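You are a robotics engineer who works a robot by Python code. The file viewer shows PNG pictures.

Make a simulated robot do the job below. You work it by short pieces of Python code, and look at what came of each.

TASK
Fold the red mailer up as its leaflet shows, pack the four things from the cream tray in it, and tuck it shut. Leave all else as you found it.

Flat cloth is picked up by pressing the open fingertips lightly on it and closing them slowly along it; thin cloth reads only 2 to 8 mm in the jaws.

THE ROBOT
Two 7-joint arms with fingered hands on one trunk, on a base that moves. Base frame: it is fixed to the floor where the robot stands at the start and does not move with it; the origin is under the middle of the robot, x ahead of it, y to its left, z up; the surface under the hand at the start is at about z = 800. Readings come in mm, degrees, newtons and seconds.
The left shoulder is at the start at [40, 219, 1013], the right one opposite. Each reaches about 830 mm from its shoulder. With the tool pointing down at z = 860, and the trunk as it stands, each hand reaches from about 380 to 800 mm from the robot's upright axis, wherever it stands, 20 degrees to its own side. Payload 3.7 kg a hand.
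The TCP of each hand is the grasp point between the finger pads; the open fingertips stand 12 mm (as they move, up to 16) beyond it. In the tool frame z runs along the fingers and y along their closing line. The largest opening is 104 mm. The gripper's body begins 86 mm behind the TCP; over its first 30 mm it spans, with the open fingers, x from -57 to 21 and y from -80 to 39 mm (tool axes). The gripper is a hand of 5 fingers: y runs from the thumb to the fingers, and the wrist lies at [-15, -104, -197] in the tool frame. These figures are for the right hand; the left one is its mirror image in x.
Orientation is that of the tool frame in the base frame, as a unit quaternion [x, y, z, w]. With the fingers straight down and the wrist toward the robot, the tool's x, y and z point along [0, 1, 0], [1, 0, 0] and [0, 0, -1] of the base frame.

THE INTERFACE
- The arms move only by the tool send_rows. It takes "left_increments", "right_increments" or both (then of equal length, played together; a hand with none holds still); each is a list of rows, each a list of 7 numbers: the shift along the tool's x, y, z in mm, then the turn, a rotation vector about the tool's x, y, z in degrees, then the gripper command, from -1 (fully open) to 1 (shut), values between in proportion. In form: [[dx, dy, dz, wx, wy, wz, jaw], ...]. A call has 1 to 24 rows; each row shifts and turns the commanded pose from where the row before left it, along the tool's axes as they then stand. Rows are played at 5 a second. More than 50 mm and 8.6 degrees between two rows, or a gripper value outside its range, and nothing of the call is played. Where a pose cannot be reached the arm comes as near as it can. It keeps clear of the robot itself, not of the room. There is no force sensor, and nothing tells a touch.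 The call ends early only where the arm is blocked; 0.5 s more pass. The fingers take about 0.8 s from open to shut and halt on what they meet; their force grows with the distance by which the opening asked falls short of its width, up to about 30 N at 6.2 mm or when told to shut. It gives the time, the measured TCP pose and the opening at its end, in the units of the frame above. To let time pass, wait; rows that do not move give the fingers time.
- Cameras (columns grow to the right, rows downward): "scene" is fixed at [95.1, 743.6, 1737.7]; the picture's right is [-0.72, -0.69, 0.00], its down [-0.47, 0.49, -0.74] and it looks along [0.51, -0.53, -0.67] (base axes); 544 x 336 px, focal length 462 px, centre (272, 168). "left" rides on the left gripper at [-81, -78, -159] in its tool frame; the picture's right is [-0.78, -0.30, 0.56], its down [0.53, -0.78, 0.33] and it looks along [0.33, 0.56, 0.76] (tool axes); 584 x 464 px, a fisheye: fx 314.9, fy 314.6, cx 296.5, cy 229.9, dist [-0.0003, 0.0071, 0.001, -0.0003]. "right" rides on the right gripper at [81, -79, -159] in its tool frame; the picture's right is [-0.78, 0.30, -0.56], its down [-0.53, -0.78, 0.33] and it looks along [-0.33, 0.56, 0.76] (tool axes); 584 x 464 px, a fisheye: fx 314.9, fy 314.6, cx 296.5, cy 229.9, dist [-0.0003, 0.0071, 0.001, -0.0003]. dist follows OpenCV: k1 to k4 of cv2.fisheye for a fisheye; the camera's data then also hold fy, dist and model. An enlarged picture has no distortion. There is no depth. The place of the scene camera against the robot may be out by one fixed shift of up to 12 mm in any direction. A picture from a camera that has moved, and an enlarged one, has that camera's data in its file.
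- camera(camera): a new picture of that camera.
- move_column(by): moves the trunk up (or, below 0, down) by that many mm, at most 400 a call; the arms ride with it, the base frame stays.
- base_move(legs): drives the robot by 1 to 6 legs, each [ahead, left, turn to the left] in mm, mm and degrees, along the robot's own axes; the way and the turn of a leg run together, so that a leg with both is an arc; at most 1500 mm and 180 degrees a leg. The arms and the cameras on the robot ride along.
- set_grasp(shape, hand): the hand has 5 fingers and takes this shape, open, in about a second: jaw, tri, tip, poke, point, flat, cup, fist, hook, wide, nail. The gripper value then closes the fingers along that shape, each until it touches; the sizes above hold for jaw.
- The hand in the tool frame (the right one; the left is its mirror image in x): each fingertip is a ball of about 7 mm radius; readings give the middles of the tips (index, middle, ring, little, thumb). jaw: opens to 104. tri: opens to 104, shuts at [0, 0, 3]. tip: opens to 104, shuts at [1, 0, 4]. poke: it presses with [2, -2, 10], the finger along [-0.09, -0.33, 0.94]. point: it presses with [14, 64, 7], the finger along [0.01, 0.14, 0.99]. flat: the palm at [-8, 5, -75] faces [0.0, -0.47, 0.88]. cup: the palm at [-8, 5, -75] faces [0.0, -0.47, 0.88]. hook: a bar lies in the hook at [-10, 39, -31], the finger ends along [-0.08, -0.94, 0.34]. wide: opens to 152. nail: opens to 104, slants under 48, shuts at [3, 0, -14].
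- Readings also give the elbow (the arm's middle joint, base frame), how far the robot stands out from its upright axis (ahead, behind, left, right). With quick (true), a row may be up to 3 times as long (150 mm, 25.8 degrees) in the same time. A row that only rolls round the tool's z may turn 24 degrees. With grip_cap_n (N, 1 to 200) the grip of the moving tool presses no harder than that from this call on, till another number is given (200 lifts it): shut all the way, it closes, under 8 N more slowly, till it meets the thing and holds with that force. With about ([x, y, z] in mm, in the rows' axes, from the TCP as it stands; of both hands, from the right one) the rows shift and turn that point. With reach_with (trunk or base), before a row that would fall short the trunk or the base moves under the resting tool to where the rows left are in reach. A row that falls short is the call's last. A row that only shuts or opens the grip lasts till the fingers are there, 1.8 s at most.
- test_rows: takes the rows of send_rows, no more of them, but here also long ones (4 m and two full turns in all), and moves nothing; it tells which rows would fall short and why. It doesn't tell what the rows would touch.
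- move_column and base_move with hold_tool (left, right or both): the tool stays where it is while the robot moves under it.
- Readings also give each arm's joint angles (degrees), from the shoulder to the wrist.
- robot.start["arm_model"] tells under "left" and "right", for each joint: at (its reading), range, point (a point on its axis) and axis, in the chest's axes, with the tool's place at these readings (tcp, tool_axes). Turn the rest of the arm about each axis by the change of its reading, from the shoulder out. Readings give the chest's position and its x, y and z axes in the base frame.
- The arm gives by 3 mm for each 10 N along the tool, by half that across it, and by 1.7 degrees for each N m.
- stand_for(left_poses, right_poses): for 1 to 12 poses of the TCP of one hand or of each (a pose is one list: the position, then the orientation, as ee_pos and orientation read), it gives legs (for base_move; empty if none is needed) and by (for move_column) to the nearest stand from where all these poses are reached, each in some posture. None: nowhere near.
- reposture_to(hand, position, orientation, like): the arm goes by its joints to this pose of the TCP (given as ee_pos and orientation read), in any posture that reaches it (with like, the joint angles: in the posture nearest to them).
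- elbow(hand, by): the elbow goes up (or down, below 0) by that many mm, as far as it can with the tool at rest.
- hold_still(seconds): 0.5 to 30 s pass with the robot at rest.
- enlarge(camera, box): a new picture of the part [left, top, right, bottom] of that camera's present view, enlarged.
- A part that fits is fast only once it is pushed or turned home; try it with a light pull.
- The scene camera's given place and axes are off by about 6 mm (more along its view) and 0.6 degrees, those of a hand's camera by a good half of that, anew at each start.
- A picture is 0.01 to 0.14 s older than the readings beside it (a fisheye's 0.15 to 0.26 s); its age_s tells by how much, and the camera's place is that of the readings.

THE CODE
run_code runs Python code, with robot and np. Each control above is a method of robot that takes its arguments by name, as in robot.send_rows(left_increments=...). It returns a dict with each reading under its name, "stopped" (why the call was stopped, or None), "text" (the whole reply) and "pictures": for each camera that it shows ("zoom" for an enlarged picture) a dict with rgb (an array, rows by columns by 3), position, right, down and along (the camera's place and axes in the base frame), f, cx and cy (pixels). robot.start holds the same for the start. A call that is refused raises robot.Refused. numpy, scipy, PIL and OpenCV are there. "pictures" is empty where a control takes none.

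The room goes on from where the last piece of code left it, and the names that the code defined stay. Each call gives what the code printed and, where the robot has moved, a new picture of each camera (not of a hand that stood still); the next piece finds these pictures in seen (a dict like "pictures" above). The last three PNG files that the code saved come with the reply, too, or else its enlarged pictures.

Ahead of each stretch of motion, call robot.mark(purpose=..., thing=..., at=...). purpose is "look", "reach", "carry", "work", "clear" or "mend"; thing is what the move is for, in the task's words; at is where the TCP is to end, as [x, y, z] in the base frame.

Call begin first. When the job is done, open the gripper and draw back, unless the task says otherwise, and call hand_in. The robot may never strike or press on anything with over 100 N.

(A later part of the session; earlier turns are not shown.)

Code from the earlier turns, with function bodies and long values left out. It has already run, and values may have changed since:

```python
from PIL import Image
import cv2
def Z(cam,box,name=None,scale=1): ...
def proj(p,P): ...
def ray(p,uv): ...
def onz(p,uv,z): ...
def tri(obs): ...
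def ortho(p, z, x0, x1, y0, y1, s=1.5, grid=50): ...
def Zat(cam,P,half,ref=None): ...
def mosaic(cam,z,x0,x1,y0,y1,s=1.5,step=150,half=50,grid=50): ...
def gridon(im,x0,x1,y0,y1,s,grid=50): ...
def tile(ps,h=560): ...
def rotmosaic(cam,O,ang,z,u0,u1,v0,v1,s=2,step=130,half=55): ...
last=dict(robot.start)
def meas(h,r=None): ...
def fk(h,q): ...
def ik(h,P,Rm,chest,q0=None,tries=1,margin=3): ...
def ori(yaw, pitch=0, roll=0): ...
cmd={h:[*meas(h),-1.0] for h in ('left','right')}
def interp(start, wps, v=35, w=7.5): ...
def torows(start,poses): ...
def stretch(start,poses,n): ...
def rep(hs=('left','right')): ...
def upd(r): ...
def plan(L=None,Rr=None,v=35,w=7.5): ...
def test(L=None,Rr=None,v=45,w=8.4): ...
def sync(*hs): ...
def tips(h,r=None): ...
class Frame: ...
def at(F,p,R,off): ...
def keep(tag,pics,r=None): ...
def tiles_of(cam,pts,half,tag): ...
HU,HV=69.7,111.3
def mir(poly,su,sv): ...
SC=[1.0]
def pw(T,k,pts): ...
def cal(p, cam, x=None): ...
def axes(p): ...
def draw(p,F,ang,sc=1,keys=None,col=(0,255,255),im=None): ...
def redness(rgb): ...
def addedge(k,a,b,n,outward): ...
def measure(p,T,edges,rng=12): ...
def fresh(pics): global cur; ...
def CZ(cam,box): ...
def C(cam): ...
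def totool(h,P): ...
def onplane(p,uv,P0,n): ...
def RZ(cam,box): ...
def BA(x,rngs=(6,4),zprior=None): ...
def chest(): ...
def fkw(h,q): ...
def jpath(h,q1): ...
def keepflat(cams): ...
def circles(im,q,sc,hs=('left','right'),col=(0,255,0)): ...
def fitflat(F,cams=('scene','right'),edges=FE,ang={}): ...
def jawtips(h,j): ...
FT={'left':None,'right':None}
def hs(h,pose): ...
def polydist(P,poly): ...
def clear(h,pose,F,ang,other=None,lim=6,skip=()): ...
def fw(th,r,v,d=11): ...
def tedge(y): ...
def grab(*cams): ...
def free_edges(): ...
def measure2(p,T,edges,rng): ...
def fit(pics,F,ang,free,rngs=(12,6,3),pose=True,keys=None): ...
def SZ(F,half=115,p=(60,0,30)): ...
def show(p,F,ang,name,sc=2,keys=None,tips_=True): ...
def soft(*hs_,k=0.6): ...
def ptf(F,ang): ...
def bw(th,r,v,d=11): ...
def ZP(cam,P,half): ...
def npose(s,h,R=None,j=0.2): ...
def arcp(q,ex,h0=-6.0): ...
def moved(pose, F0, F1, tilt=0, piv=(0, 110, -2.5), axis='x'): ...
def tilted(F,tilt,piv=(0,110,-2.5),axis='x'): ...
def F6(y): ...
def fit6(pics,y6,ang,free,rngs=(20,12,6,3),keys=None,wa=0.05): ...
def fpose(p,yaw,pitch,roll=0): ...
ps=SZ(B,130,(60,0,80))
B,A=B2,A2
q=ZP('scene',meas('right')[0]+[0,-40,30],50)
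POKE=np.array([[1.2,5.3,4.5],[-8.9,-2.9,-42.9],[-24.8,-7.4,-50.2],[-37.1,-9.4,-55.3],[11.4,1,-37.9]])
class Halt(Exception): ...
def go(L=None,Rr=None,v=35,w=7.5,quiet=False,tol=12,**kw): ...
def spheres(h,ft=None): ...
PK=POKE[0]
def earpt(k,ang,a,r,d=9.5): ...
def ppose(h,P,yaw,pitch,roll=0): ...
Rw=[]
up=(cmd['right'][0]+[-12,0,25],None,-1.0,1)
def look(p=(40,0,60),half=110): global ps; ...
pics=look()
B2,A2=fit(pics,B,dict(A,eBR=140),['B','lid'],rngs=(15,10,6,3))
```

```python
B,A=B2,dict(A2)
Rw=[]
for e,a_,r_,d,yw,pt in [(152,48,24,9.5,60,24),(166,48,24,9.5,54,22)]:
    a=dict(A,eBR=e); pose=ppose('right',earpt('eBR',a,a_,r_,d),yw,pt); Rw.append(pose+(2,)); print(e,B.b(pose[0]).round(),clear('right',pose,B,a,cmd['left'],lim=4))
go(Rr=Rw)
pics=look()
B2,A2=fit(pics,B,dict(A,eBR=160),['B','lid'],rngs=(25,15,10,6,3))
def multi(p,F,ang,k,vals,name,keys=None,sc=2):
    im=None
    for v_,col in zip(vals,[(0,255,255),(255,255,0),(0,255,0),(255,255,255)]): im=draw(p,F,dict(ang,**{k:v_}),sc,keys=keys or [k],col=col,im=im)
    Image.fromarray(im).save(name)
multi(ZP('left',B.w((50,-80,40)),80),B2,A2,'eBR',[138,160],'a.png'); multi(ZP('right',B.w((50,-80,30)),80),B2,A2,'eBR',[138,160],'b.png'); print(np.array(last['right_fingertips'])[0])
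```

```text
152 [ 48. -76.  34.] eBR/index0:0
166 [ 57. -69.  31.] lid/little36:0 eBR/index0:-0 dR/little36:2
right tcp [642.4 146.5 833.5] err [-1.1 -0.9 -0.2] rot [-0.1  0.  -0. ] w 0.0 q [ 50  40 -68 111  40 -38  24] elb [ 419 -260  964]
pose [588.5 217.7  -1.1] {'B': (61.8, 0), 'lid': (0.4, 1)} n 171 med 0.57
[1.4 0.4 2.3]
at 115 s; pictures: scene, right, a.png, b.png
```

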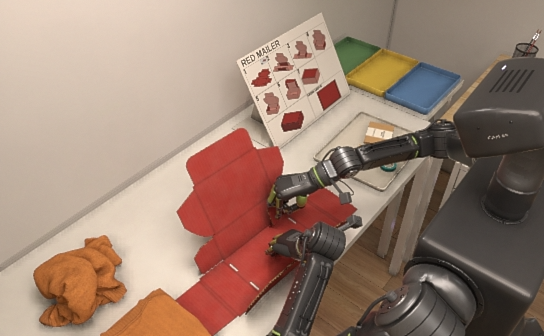

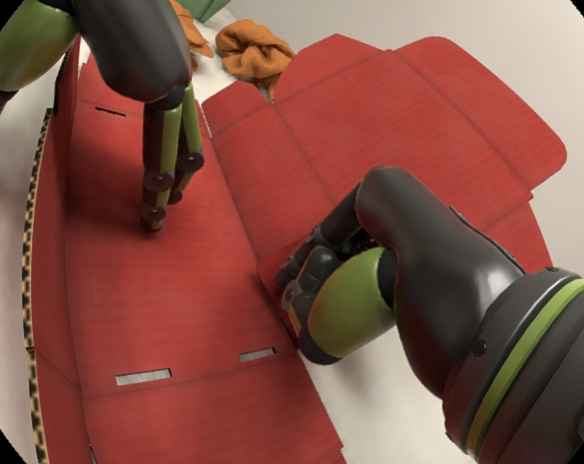

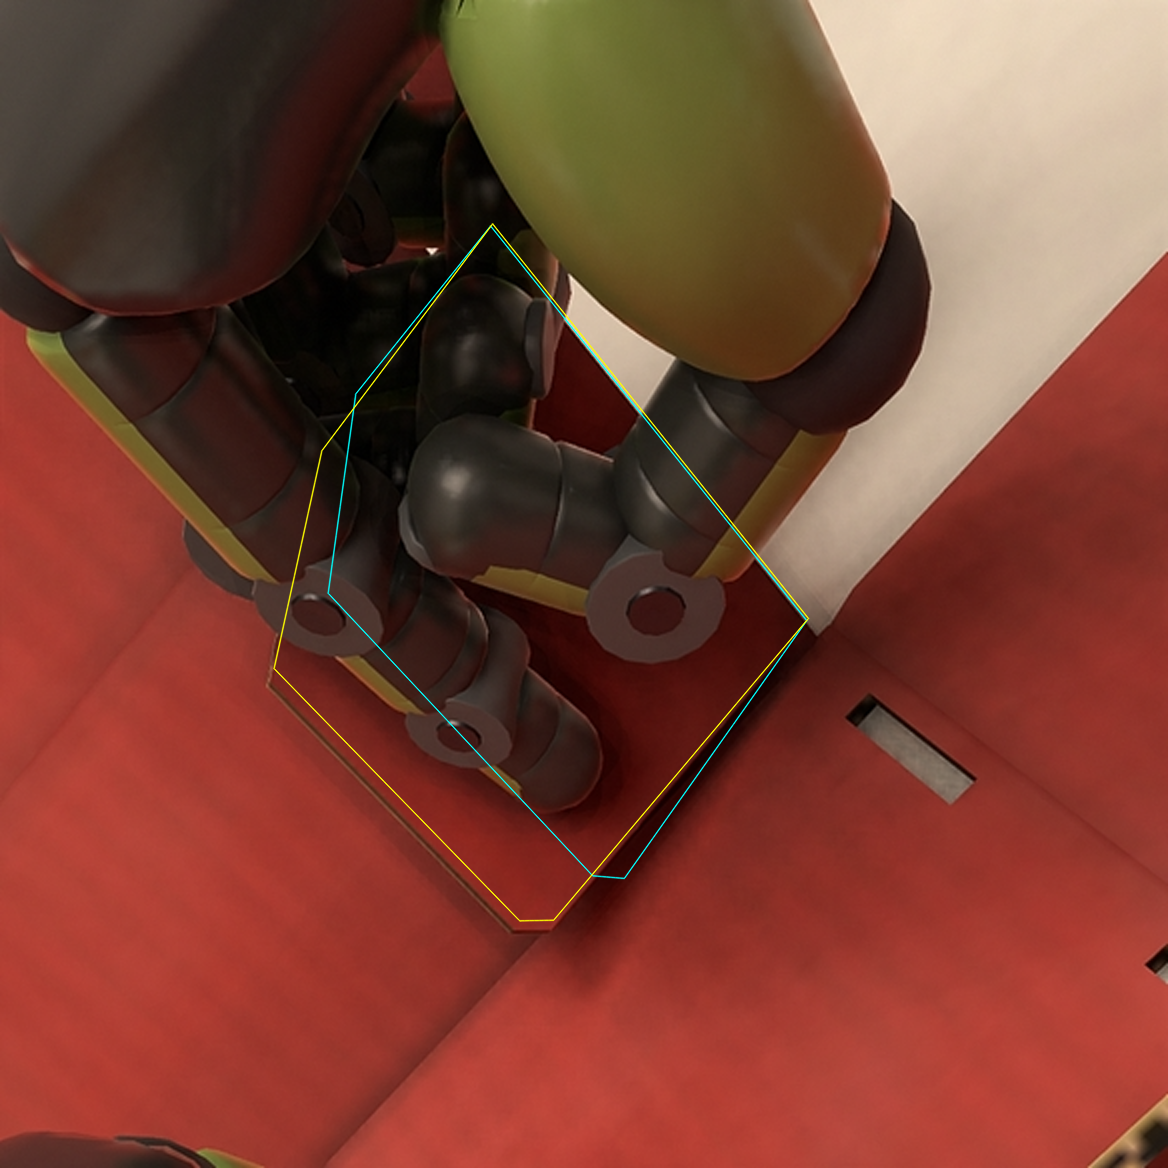

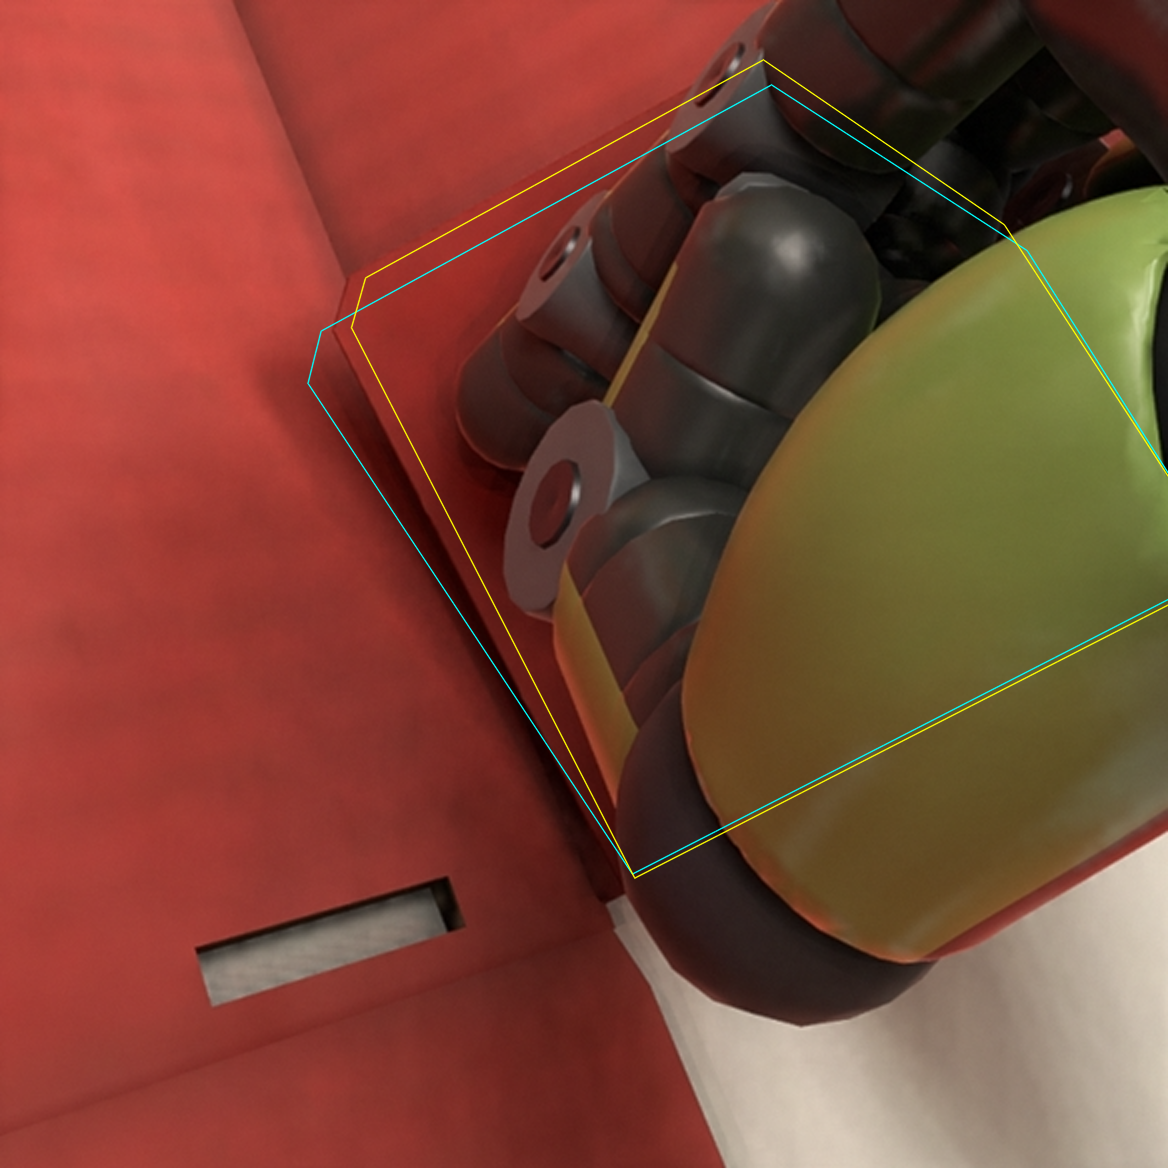

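```python
a=dict(A,B=60,eBR=174); pose=ppose('right',earpt('eBR',a,48,23,9.5),52,22); print(clear('right',pose,B,a,cmd['left'],lim=4))
go(Rr=[pose+(2,)])
Rw=[]
for e,a_,r_,d,yw,pt in [(150,48,24,9.5,60,24),(122,48,24,9.5,70,28),(98,48,25,10,78,30),(72,48,30,14,82,30)]:
    a=dict(A,B=65,eBR=e); pose=ppose('right',earpt('eBR',a,a_,r_,d),yw,pt); Rw.append(pose+(1 if e>100 else 2,))
robot.mark(purpose='clear',thing='right back ear of the red mailer',at=list(map(float,Rw[-1][0])))
go(Rr=Rw)
pics=look()
B2,A2=fit(pics,B,dict(A,B=65,eBR=90),['B','lid'],rngs=(25,15,10,6,3))
multi(ZP('left',B.w((40,-100,40)),80),B2,A2,'eBR',[80,90],'a.png'); multi(ps,B2,A2,'eBR',[80,90],'b.png')
```

```text
eBR/index0:-0
right tcp [651.9 148.3 829.7] err [-0.6 -1.3 -0.9] rot [-0.2  0.1  0. ] w 0.0 q [ 49  39 -67 110  37 -39  25] elb [ 423 -254  958]
right tcp [629.   74.4 846.9] err [-0.2 -0.8 -1. ] rot [ 0.1 -0.  -0.1] w 0.0 q [ 50  52 -64  98 123 -39 -66] elb [ 394 -312  992]
pose [588.2 217.3  -1.2] {'B': (59.4, 7), 'lid': (1.9, 1)} n 222 med 0.47
at 122 s; pictures: scene, right, a.png, b.png
```

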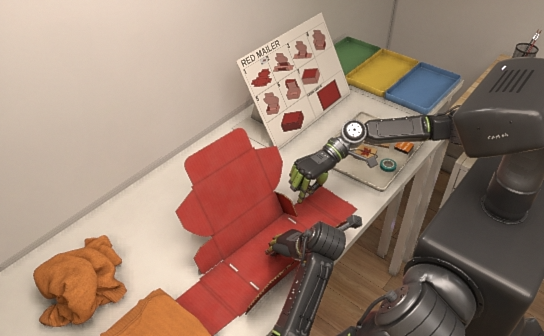

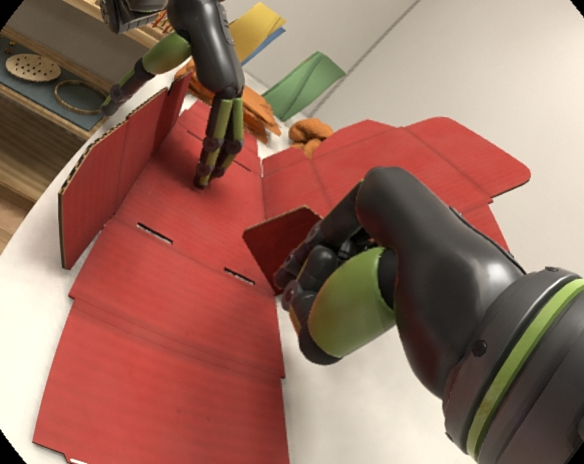

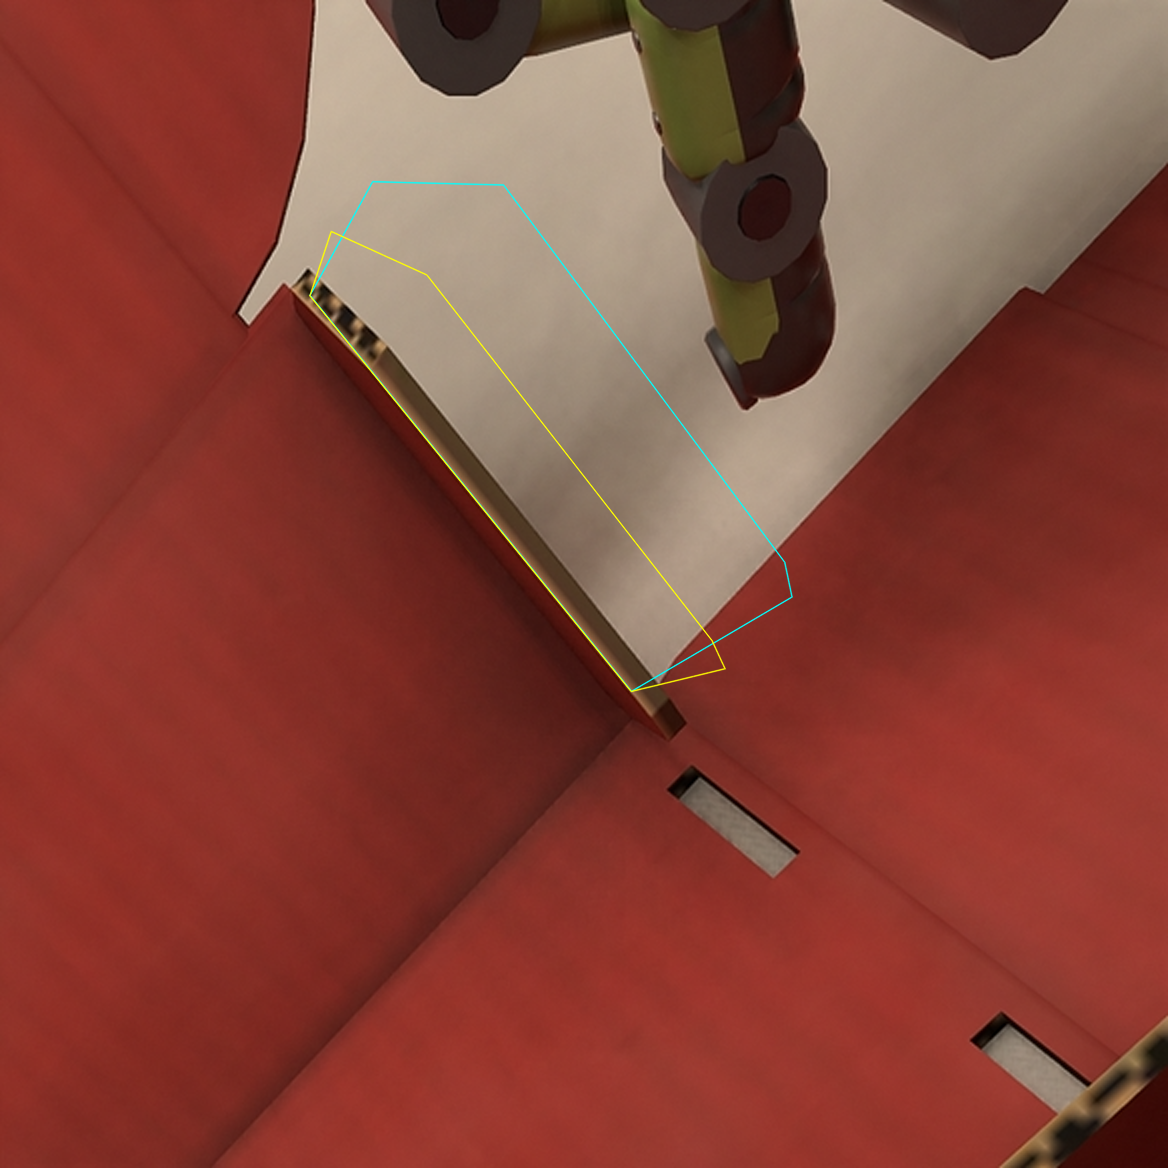

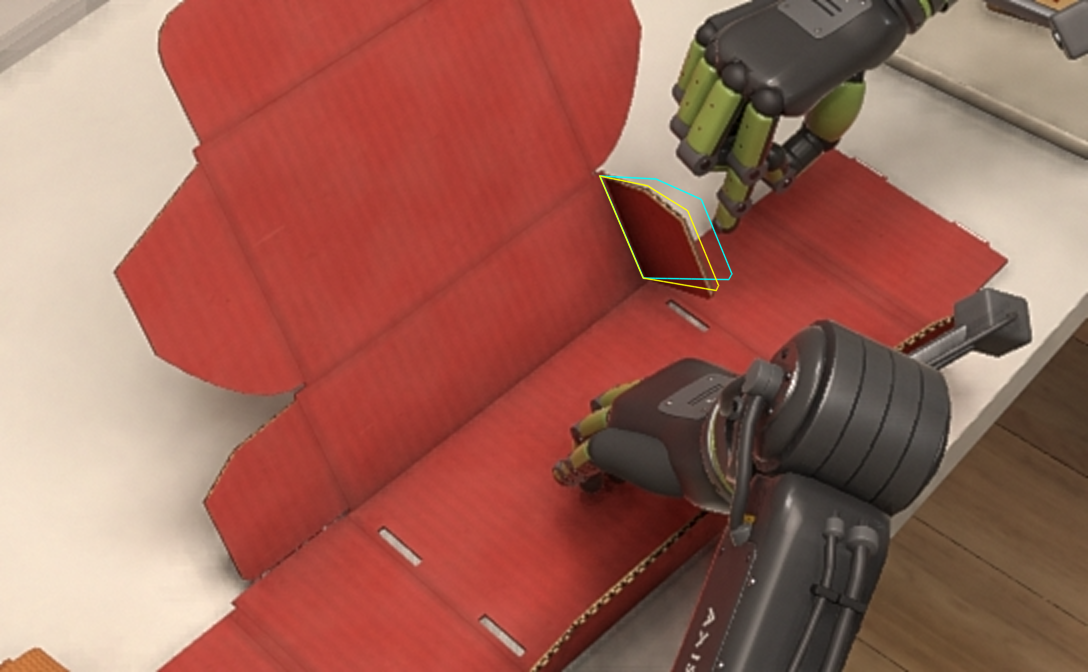

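```python
B,A=B2,dict(A2,eBR=97,F=73); soft('right',k=0.5)
def earpath(h,k,A,steps):
    W=[]
    for e,a_,r_,d,yw,pt in steps:
        a=dict(A,**{k:e}); pose=ppose(h,earpt(k,a,a_,r_,d),yw,pt); W.append(pose); print(e,B.b(pose[0]).round(),clear(h,pose,B,a,cmd['left' if h=='right' else 'right'],lim=3))
    return W
Rw=earpath('right','eFR',A,[(-7,52,40,20,62,32),(15,50,40,9.5,62,32),(45,48,38,9.5,66,30),(75,48,38,9.5,72,28),(105,48,38,9.5,80,24),(135,48,38,9.5,88,18),(152,48,38,9.5,92,14),(165,48,38,9.5,95,12)])
pre=[ppose('right',B.w((-20,-195,55)),72,30),ppose('right',B.w((-100,-198,45)),62,32)]
for p in interp(cmd['right'],pre+Rw[:1],v=15): print(clear('right',p,B,A,cmd['left'],lim=3),end=';')
r=test(Rr=pre+Rw)
```

```text
-7 [-107. -164.   31.] 
15 [ -78. -165.   39.] eFR/index3:-6
45 [ -55. -154.   45.] eFR/index3:-6
75 [ -39. -135.   50.] eFR/index3:-4
105 [ -34. -110.   51.] eFR/index3:-3
135 [-41. -86.  49.] eFR/index3:-2
152 [-50. -75.  47.] eFR/index3:-1 HAND middle-palm:21
165 [-59. -69.  44.] eFR/index0:0 HAND middle-palm:12
;;;;;;;;;;;;;;;every row is in reach
right fingertips at the last pose, as now bent (base frame): [[524.0, 150.0, 844.0], [537.0, 136.0, 892.0], [553.0, 132.0, 899.0], [565.0, 129.0, 906.0], [522.0, 137.0, 887.0]]
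at 124 s; pictures: scene
```

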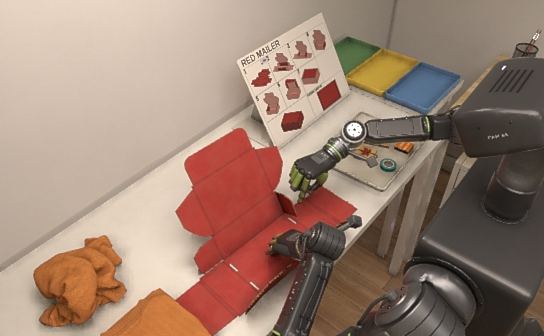

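```python
Rw=earpath('right','eFR',A,[(-7,52,40,20,62,32),(15,50,40,9.5,62,32),(45,48,38,9.5,66,30),(75,48,38,9.5,72,28),(105,48,36,9.5,80,26),(135,47,35,9.5,90,24),(152,46,34,9.5,96,23),(166,46,34,9.5,98,22)])
robot.mark(purpose='reach',thing='right front ear of the red mailer',at=list(map(float,Rw[0][0])))
go(Rr=pre+Rw[:1])
robot.mark(purpose='work',thing='right front ear of the red mailer',at=list(map(float,Rw[-1][0])))
go(Rr=[p+(2,) for p in Rw[1:]])
pics=look((0,-20,50))
B2,A2=fit(pics,B,dict(A,eFR=160),['F','B'],rngs=(10,6,3))
multi(ZP('right',B.w((-60,-80,30)),90),B2,A2,'eFR',[150,165],'a.png',keys=['F','eFR']); multi(ZP('left',B.w((-60,-80,30)),90),B2,A2,'eFR',[150,165],'b.png',keys=['F','eFR'])
```

```text
-7 [-107. -164.   31.] 
15 [ -78. -165.   39.] eFR/index3:-6
45 [ -55. -154.   45.] eFR/index3:-6
75 [ -39. -135.   50.] eFR/index3:-4
105 [ -33. -110.   49.] eFR/index3:-2
135 [-41. -87.  46.] eFR/index3:-0
152 [-49. -77.  42.] eFR/index0:0 HAND middle-palm:29
166 [-58. -71.  39.] eFR/index0:0 HAND middle-palm:21
right tcp [478.   56.8 833.1] err [-0.4  1.  -0.7] rot [-0.2  0.1 -0.1] w 0.0 q [  66   73 -112  138  137   16  -81] elb [ 329 -377 1070]
right tcp [528.2 147.7 841. ] err [-0.2  0.7 -1.1] rot [-0.3  0.3 -0. ] w 0.0 q [  85   44 -110  110  136  -24  -69] elb [ 467 -273 1094]
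pose [587.9 217.2  -1.2] {'F': (64.0, 2), 'B': (58.7, 0)} n 110 med 0.52
at 131 s; pictures: scene, right, a.png, b.png
```

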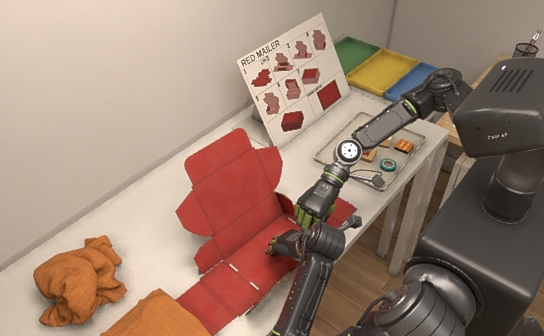

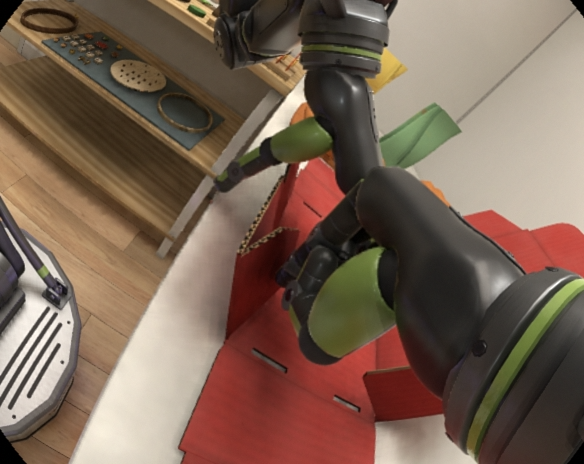

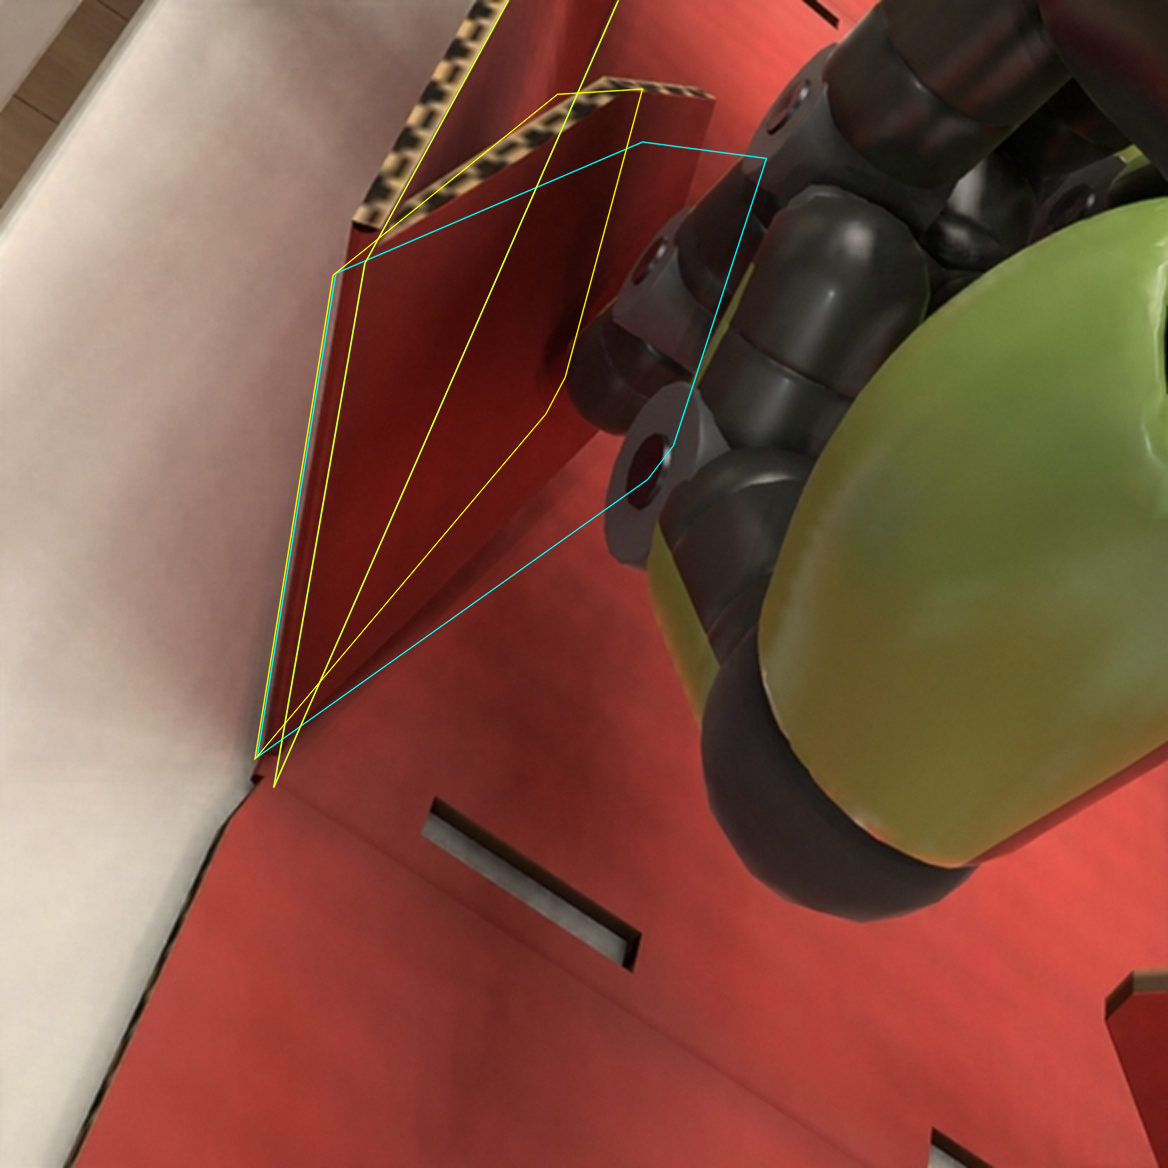

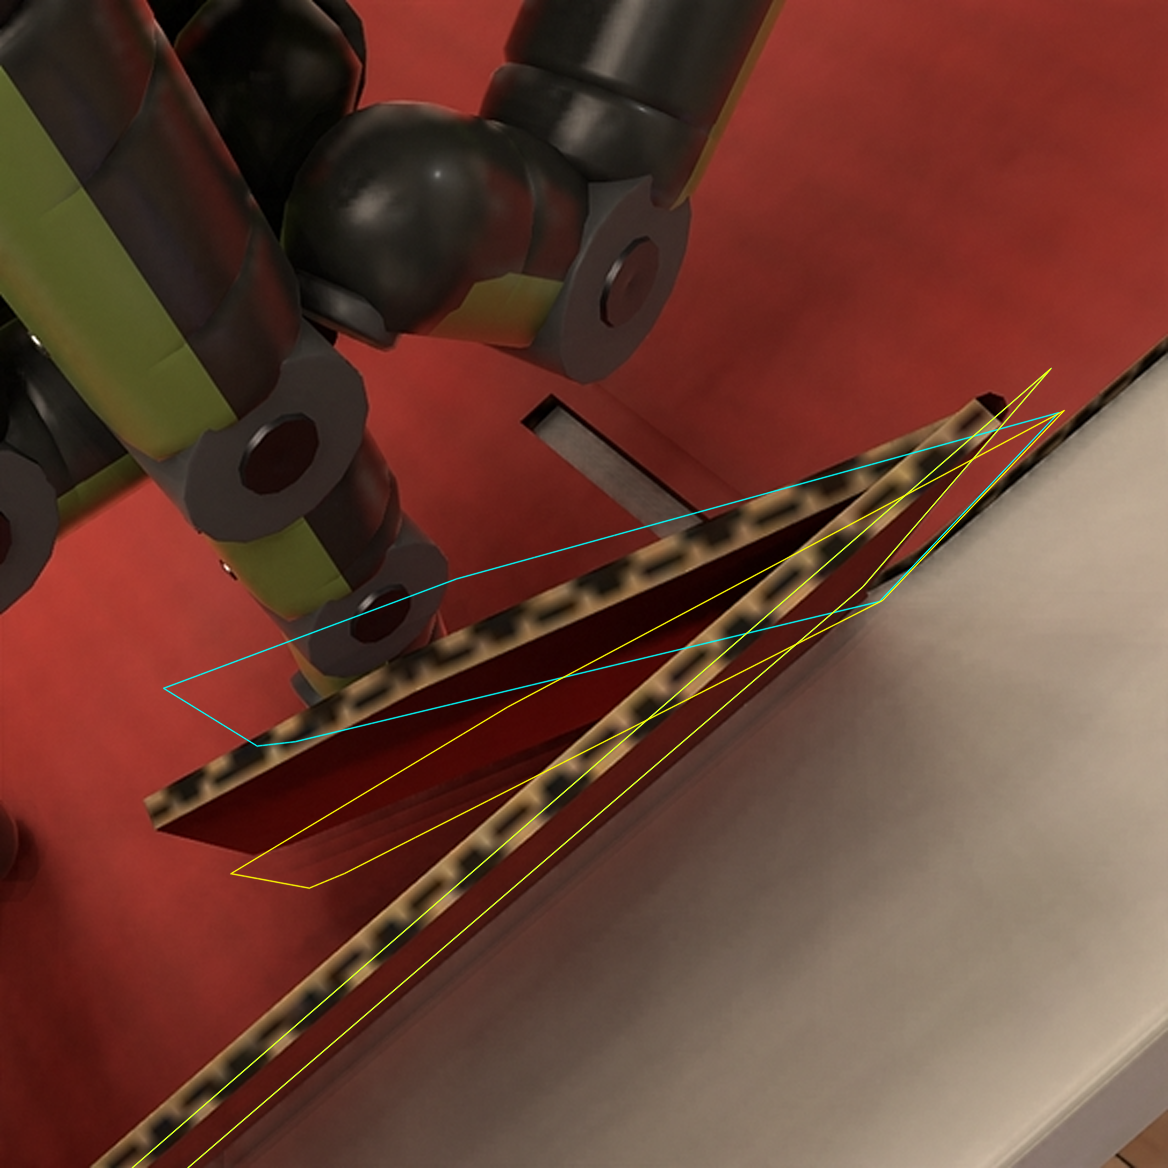

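```python
HZ=-0.3
A.update(F=69,B=59,eBR=97)
Rw=earpath('right','eFR',A,[(140,47,35,9.5,90,24),(112,48,38,9.5,84,24),(84,48,44,11,82,24)])
robot.mark(purpose='clear',thing='right front ear of the red mailer',at=list(map(float,Rw[-1][0])))
go(Rr=[Rw[0]+(1,),Rw[1]+(1,),Rw[2]+(2,)])
A['eFR']=90
Lw=[(B.w((-85,10,100)),B.ori(-12,3),-1,3),(B.w((-110,165,95)),B.ori(-55,25),-0.5)]
Rw=[ppose('right',B.w((-25,-128,100)),84,22)+(3,),ppose('right',B.w((-5,-60,100)),85,19)+(4,),ppose('right',B.w((0,-12,45)),85,18)]
P,n=plan(Lw,Rw)
for a,b in zip(P['left'],P['right']): print(clear('left',a,B,A,b,lim=3),'|',clear('right',b,B,A,lim=3))
r=test(L=Lw,Rr=Rw)
```

```text
140 [-45. -84.  48.] eFR/index0:0
112 [ -37. -105.   54.] eFR/index3:-2
84 [ -41. -130.   59.] eFR/index3:-3
right tcp [542.8  87.4 861.8] err [-2.  -0.6 -0.7] rot [-0.   0.  -0.2] w 0.0 q [  91   58 -117  120  134  -13  -62] elb [ 412 -333 1115]
 | 
 | 
 | 
 | 
 | 
 | 
 | 
 | 
 | 
 | 
left hand would fall short: row 4, 5, 6, 7, 8, 9 (row 4: joint 4 at its end (1 is at the shoulder); short by 24.0 mm and 7.0 degrees; another posture of the arm reaches the last pose; with reach_with the robot looks for a place from which the rows are in reach)
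left fingertips at the last pose, as now bent (base frame): [[506.0, 337.0, 920.0], [521.0, 345.0, 919.0], [534.0, 355.0, 924.0], [541.0, 373.0, 940.0], [451.0, 429.0, 873.0]]
right fingertips at the last pose, as now bent (base frame): [[585.0, 199.0, 847.0], [594.0, 180.0, 894.0], [610.0, 172.0, 900.0], [621.0, 167.0, 906.0], [580.0, 184.0, 888.0]]
at 132 s; pictures: scene, right
```

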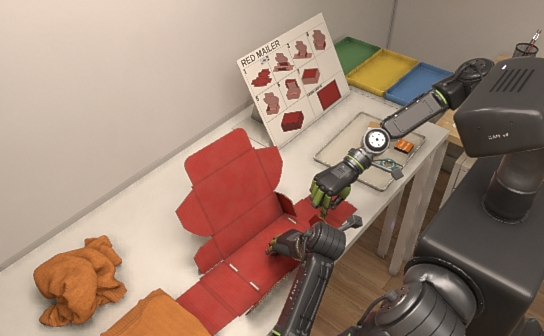

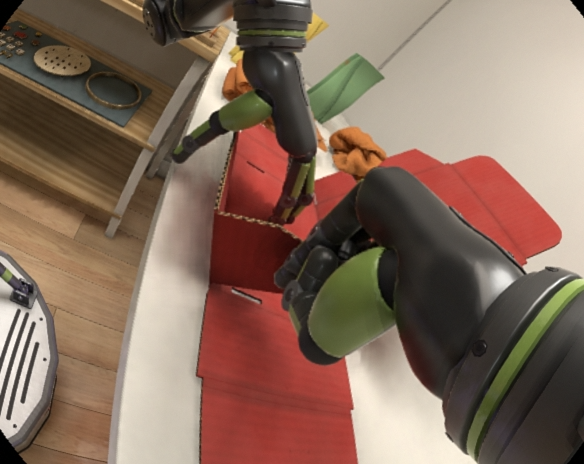

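```python
Lw=[(B.w((-55,20,100)),B.ori(-22,0),-1,3),(B.w((-60,115,102)),B.ori(-52,12),-1),(B.w((-102,168,95)),B.ori(-66,27),-1)]
Rw=[ppose('right',B.w((-25,-128,100)),84,22)+(3,),ppose('right',B.w((-5,-50,100)),85,19)+(4,),ppose('right',B.w((0,-12,40)),85,18)+(3,)]
P,n=plan(Lw,Rw)
print([clear('left',a,B,A,b,lim=3)+clear('right',b,B,A,lim=3) for a,b in zip(P['left'],P['right'])])
r=test(L=Lw,Rr=Rw)
if 'every row' in r['text']:
    robot.mark(purpose='reach',thing='left front ear of the red mailer',at=list(map(float,Lw[-1][0])))
    go(L=Lw,Rr=Rw)
    soft('left','right',k=0.6)
    upd(robot.set_grasp(shape='poke',hand='left')); FT['left']=lambda j:POKE*[-1,1,1]
    pics=look((0,0,50))
    B2,A2=fit(pics,B,A,['F','B','lid','eFL','eBL'],rngs=(10,6,3))
    show(ps,B2,A2,'a.png'); show(C('left'),B2,A2,'b.png')
```

```text
['', '', '', '', '', '', '', '', '', '', '']
every row is in reach
left fingertips at the last pose, as now bent (base frame): [[504.0, 336.0, 922.0], [521.0, 342.0, 921.0], [535.0, 349.0, 925.0], [545.0, 366.0, 941.0], [469.0, 436.0, 870.0]]
right fingertips at the last pose, as now bent (base frame): [[585.0, 199.0, 842.0], [594.0, 180.0, 889.0], [610.0, 172.0, 895.0], [621.0, 167.0, 902.0], [580.0, 184.0, 883.0]]
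left tcp [487.1 388.  898. ] err [-2.5  0.7 -0.1] rot [-0.1  0.1  0. ] w 94.4 q [-11  61  11 120 115 -61 -57] elb [148 634 975]
right tcp [585.5 198.7 843.3] err [-3.  -0.  -2.4] rot [-0.3  0.2  0.1] w 0.0 q [  96   30 -121  104  130   -9  -46] elb [ 504 -208 1143]
pose [586.6 217.8  -1.3] {'F': (64.9, 23), 'B': (64.0, 5), 'lid': (-6.2, 0), 'eFL': (-7.1, 1), 'eBL': (-1.7, 16)} n 206 med 0.59
at 139 s; pictures: scene, right, left, a.png, b.png
```

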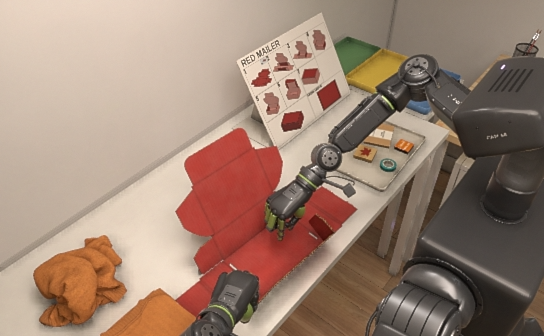

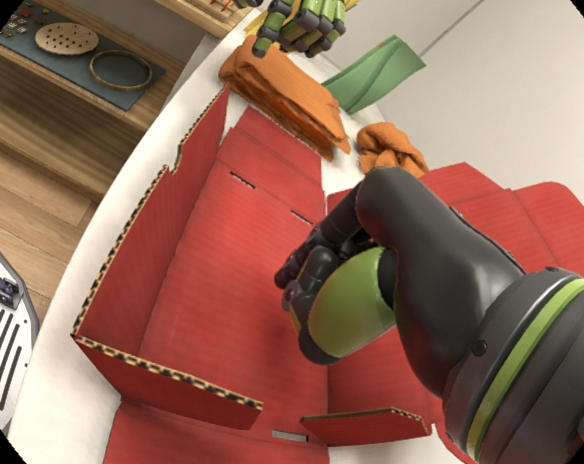

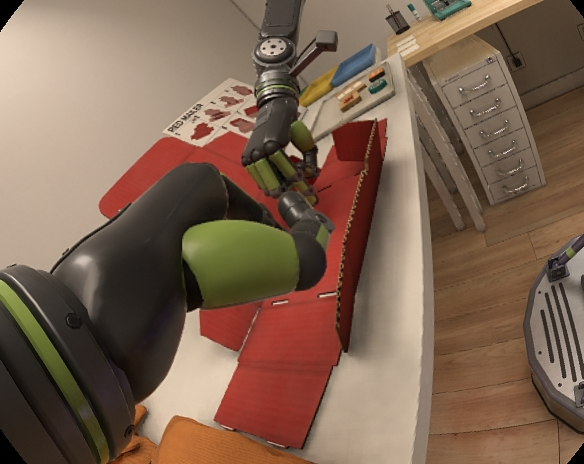

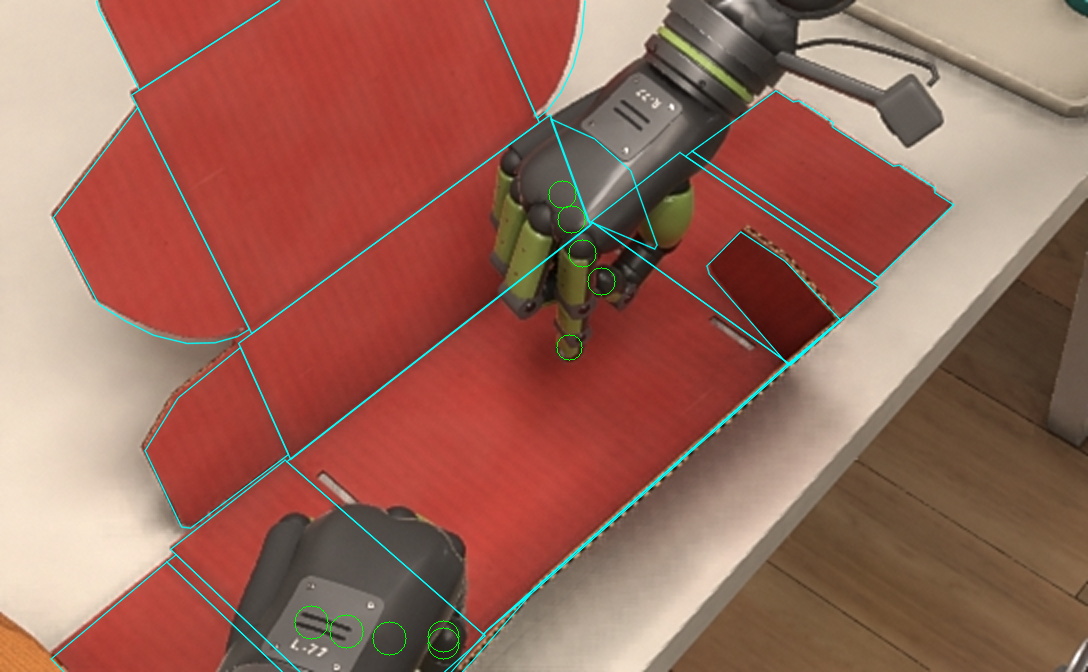

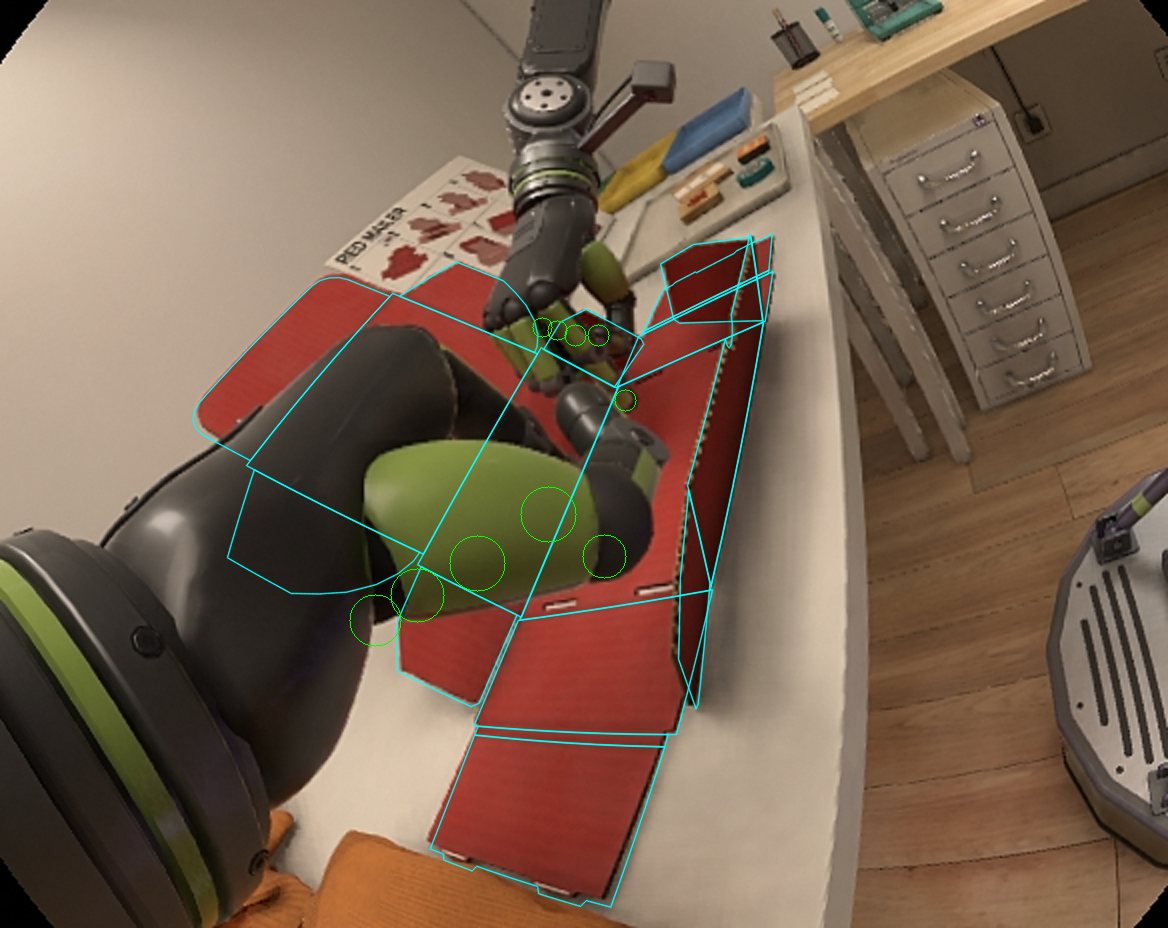

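```python
print(np.array(last['left_fingertips']))
B=B2; A.update(F=65,B=60,lid=1,eFR=88,eFL=-7,eBL=-1)
Lw=earpath('left','eFL',A,[(-7,52,40,20,-66,30),(15,50,40,9.5,-66,30),(45,48,38,9.5,-68,29),(75,48,38,9.5,-72,28),(105,48,36,9.5,-80,26),(135,47,33,9.5,-88,24),(152,46,32,9.5,-93,23),(165,46,32,9.5,-95,22)])
hold=ppose('right',B.w((0,-12,4)),85,18)
pre=[ppose('left',B.w((-116,168,75)),-66,29)]
for p in interp(cmd['left'],pre+Lw[:1],v=10): print(clear('left',p,B,A,hold,lim=3),end=';')
print(clear('right',hold,B,A,Lw[-1],lim=5))
r=test(L=pre+Lw)
if 'every row' in r['text']:
    robot.mark(purpose='reach',thing='left front ear of the red mailer',at=list(map(float,Lw[0][0])))
    go(L=[pre[0]+(2,),Lw[0]+(2,)],Rr=[ppose('right',B.w((0,-12,16)),85,18)+(2,),hold+(2,)])
    print(np.array(last['left_fingertips'])[0],B.b(tips('right'))[0])
    robot.mark(purpose='work',thing='left front ear of the red mailer',at=list(map(float,Lw[-1][0])))
    go(L=[p+(2,) for p in Lw[1:]])
    pics=look((0,20,50))
    B2,A2=fit(pics,B,dict(A,eFL=160),['F','B'],rngs=(10,6,3))
    multi(ZP('right',B.w((-60,80,30)),70),B2,A2,'eFL',[150,165],'a.png',keys=['F','eFL']); multi(ZP('left',B.w((-60,80,30)),90),B2,A2,'eFL',[150,165],'b.png',keys=['F','eFL'])
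```

```text
[[ -0.4   4.8   5.4]
 [  9.   -4.4 -45.1]
 [ 24.4  -7.2 -52.2]
 [ 38.4  -8.5 -55.5]
 [-11.    0.3 -38.3]]
-7 [-111.  164.   26.] eFL/index4:0
15 [-84. 165.  39.] eFL/index3:-8
45 [-62. 155.  47.] eFL/index3:-8
75 [-46. 136.  54.] eFL/index3:-5
105 [-40. 111.  55.] eFL/index3:-2
135 [-46.  88.  48.] eFL/index0:-0
152 [-54.  78.  43.] eFL/index0:-0
165 [-62.  72.  40.] eFL/index0:0
;;;;;;eFL/index1:3;eFL/index3:1;eFL/index4:0;floor/index0:-3 table/index0:0
every row is in reach
left fingertips at the last pose, as now bent (base frame): [[526.0, 285.0, 840.0], [539.0, 311.0, 883.0], [555.0, 314.0, 888.0], [569.0, 317.0, 892.0], [518.0, 307.0, 878.0]]
left tcp [480.6 384.1 831.4] err [1.2 0.2 2. ] rot [0.1 0.3 0.3] w 0.0 q [-16  54   8 115 114 -61 -69] elb [130 608 935]
right tcp [585.7 197.3 811.6] err [-1.1 -1.9  1.9] rot [-0.3  0.2  0.2] w 0.0 q [  92   29 -121  101  134   -8  -52] elb [ 503 -204 1115]
[-3.1  0.8  3.3] [ -2.5 -18.8   5.7]
left tcp [527.7 291.  845.8] err [ 1.2 -0.2  3. ] rot [-0.3 -0.1  0.1] w 0.0 q [ 29  42 -27 102 105 -83 -65] elb [296 570 916]
pose [586.4 227.6  -3.8] {'F': (63.6, 6), 'B': (59.0, 0)} n 44 med 0.69
at 145 s; pictures: scene, right, left, a.png, b.png
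```

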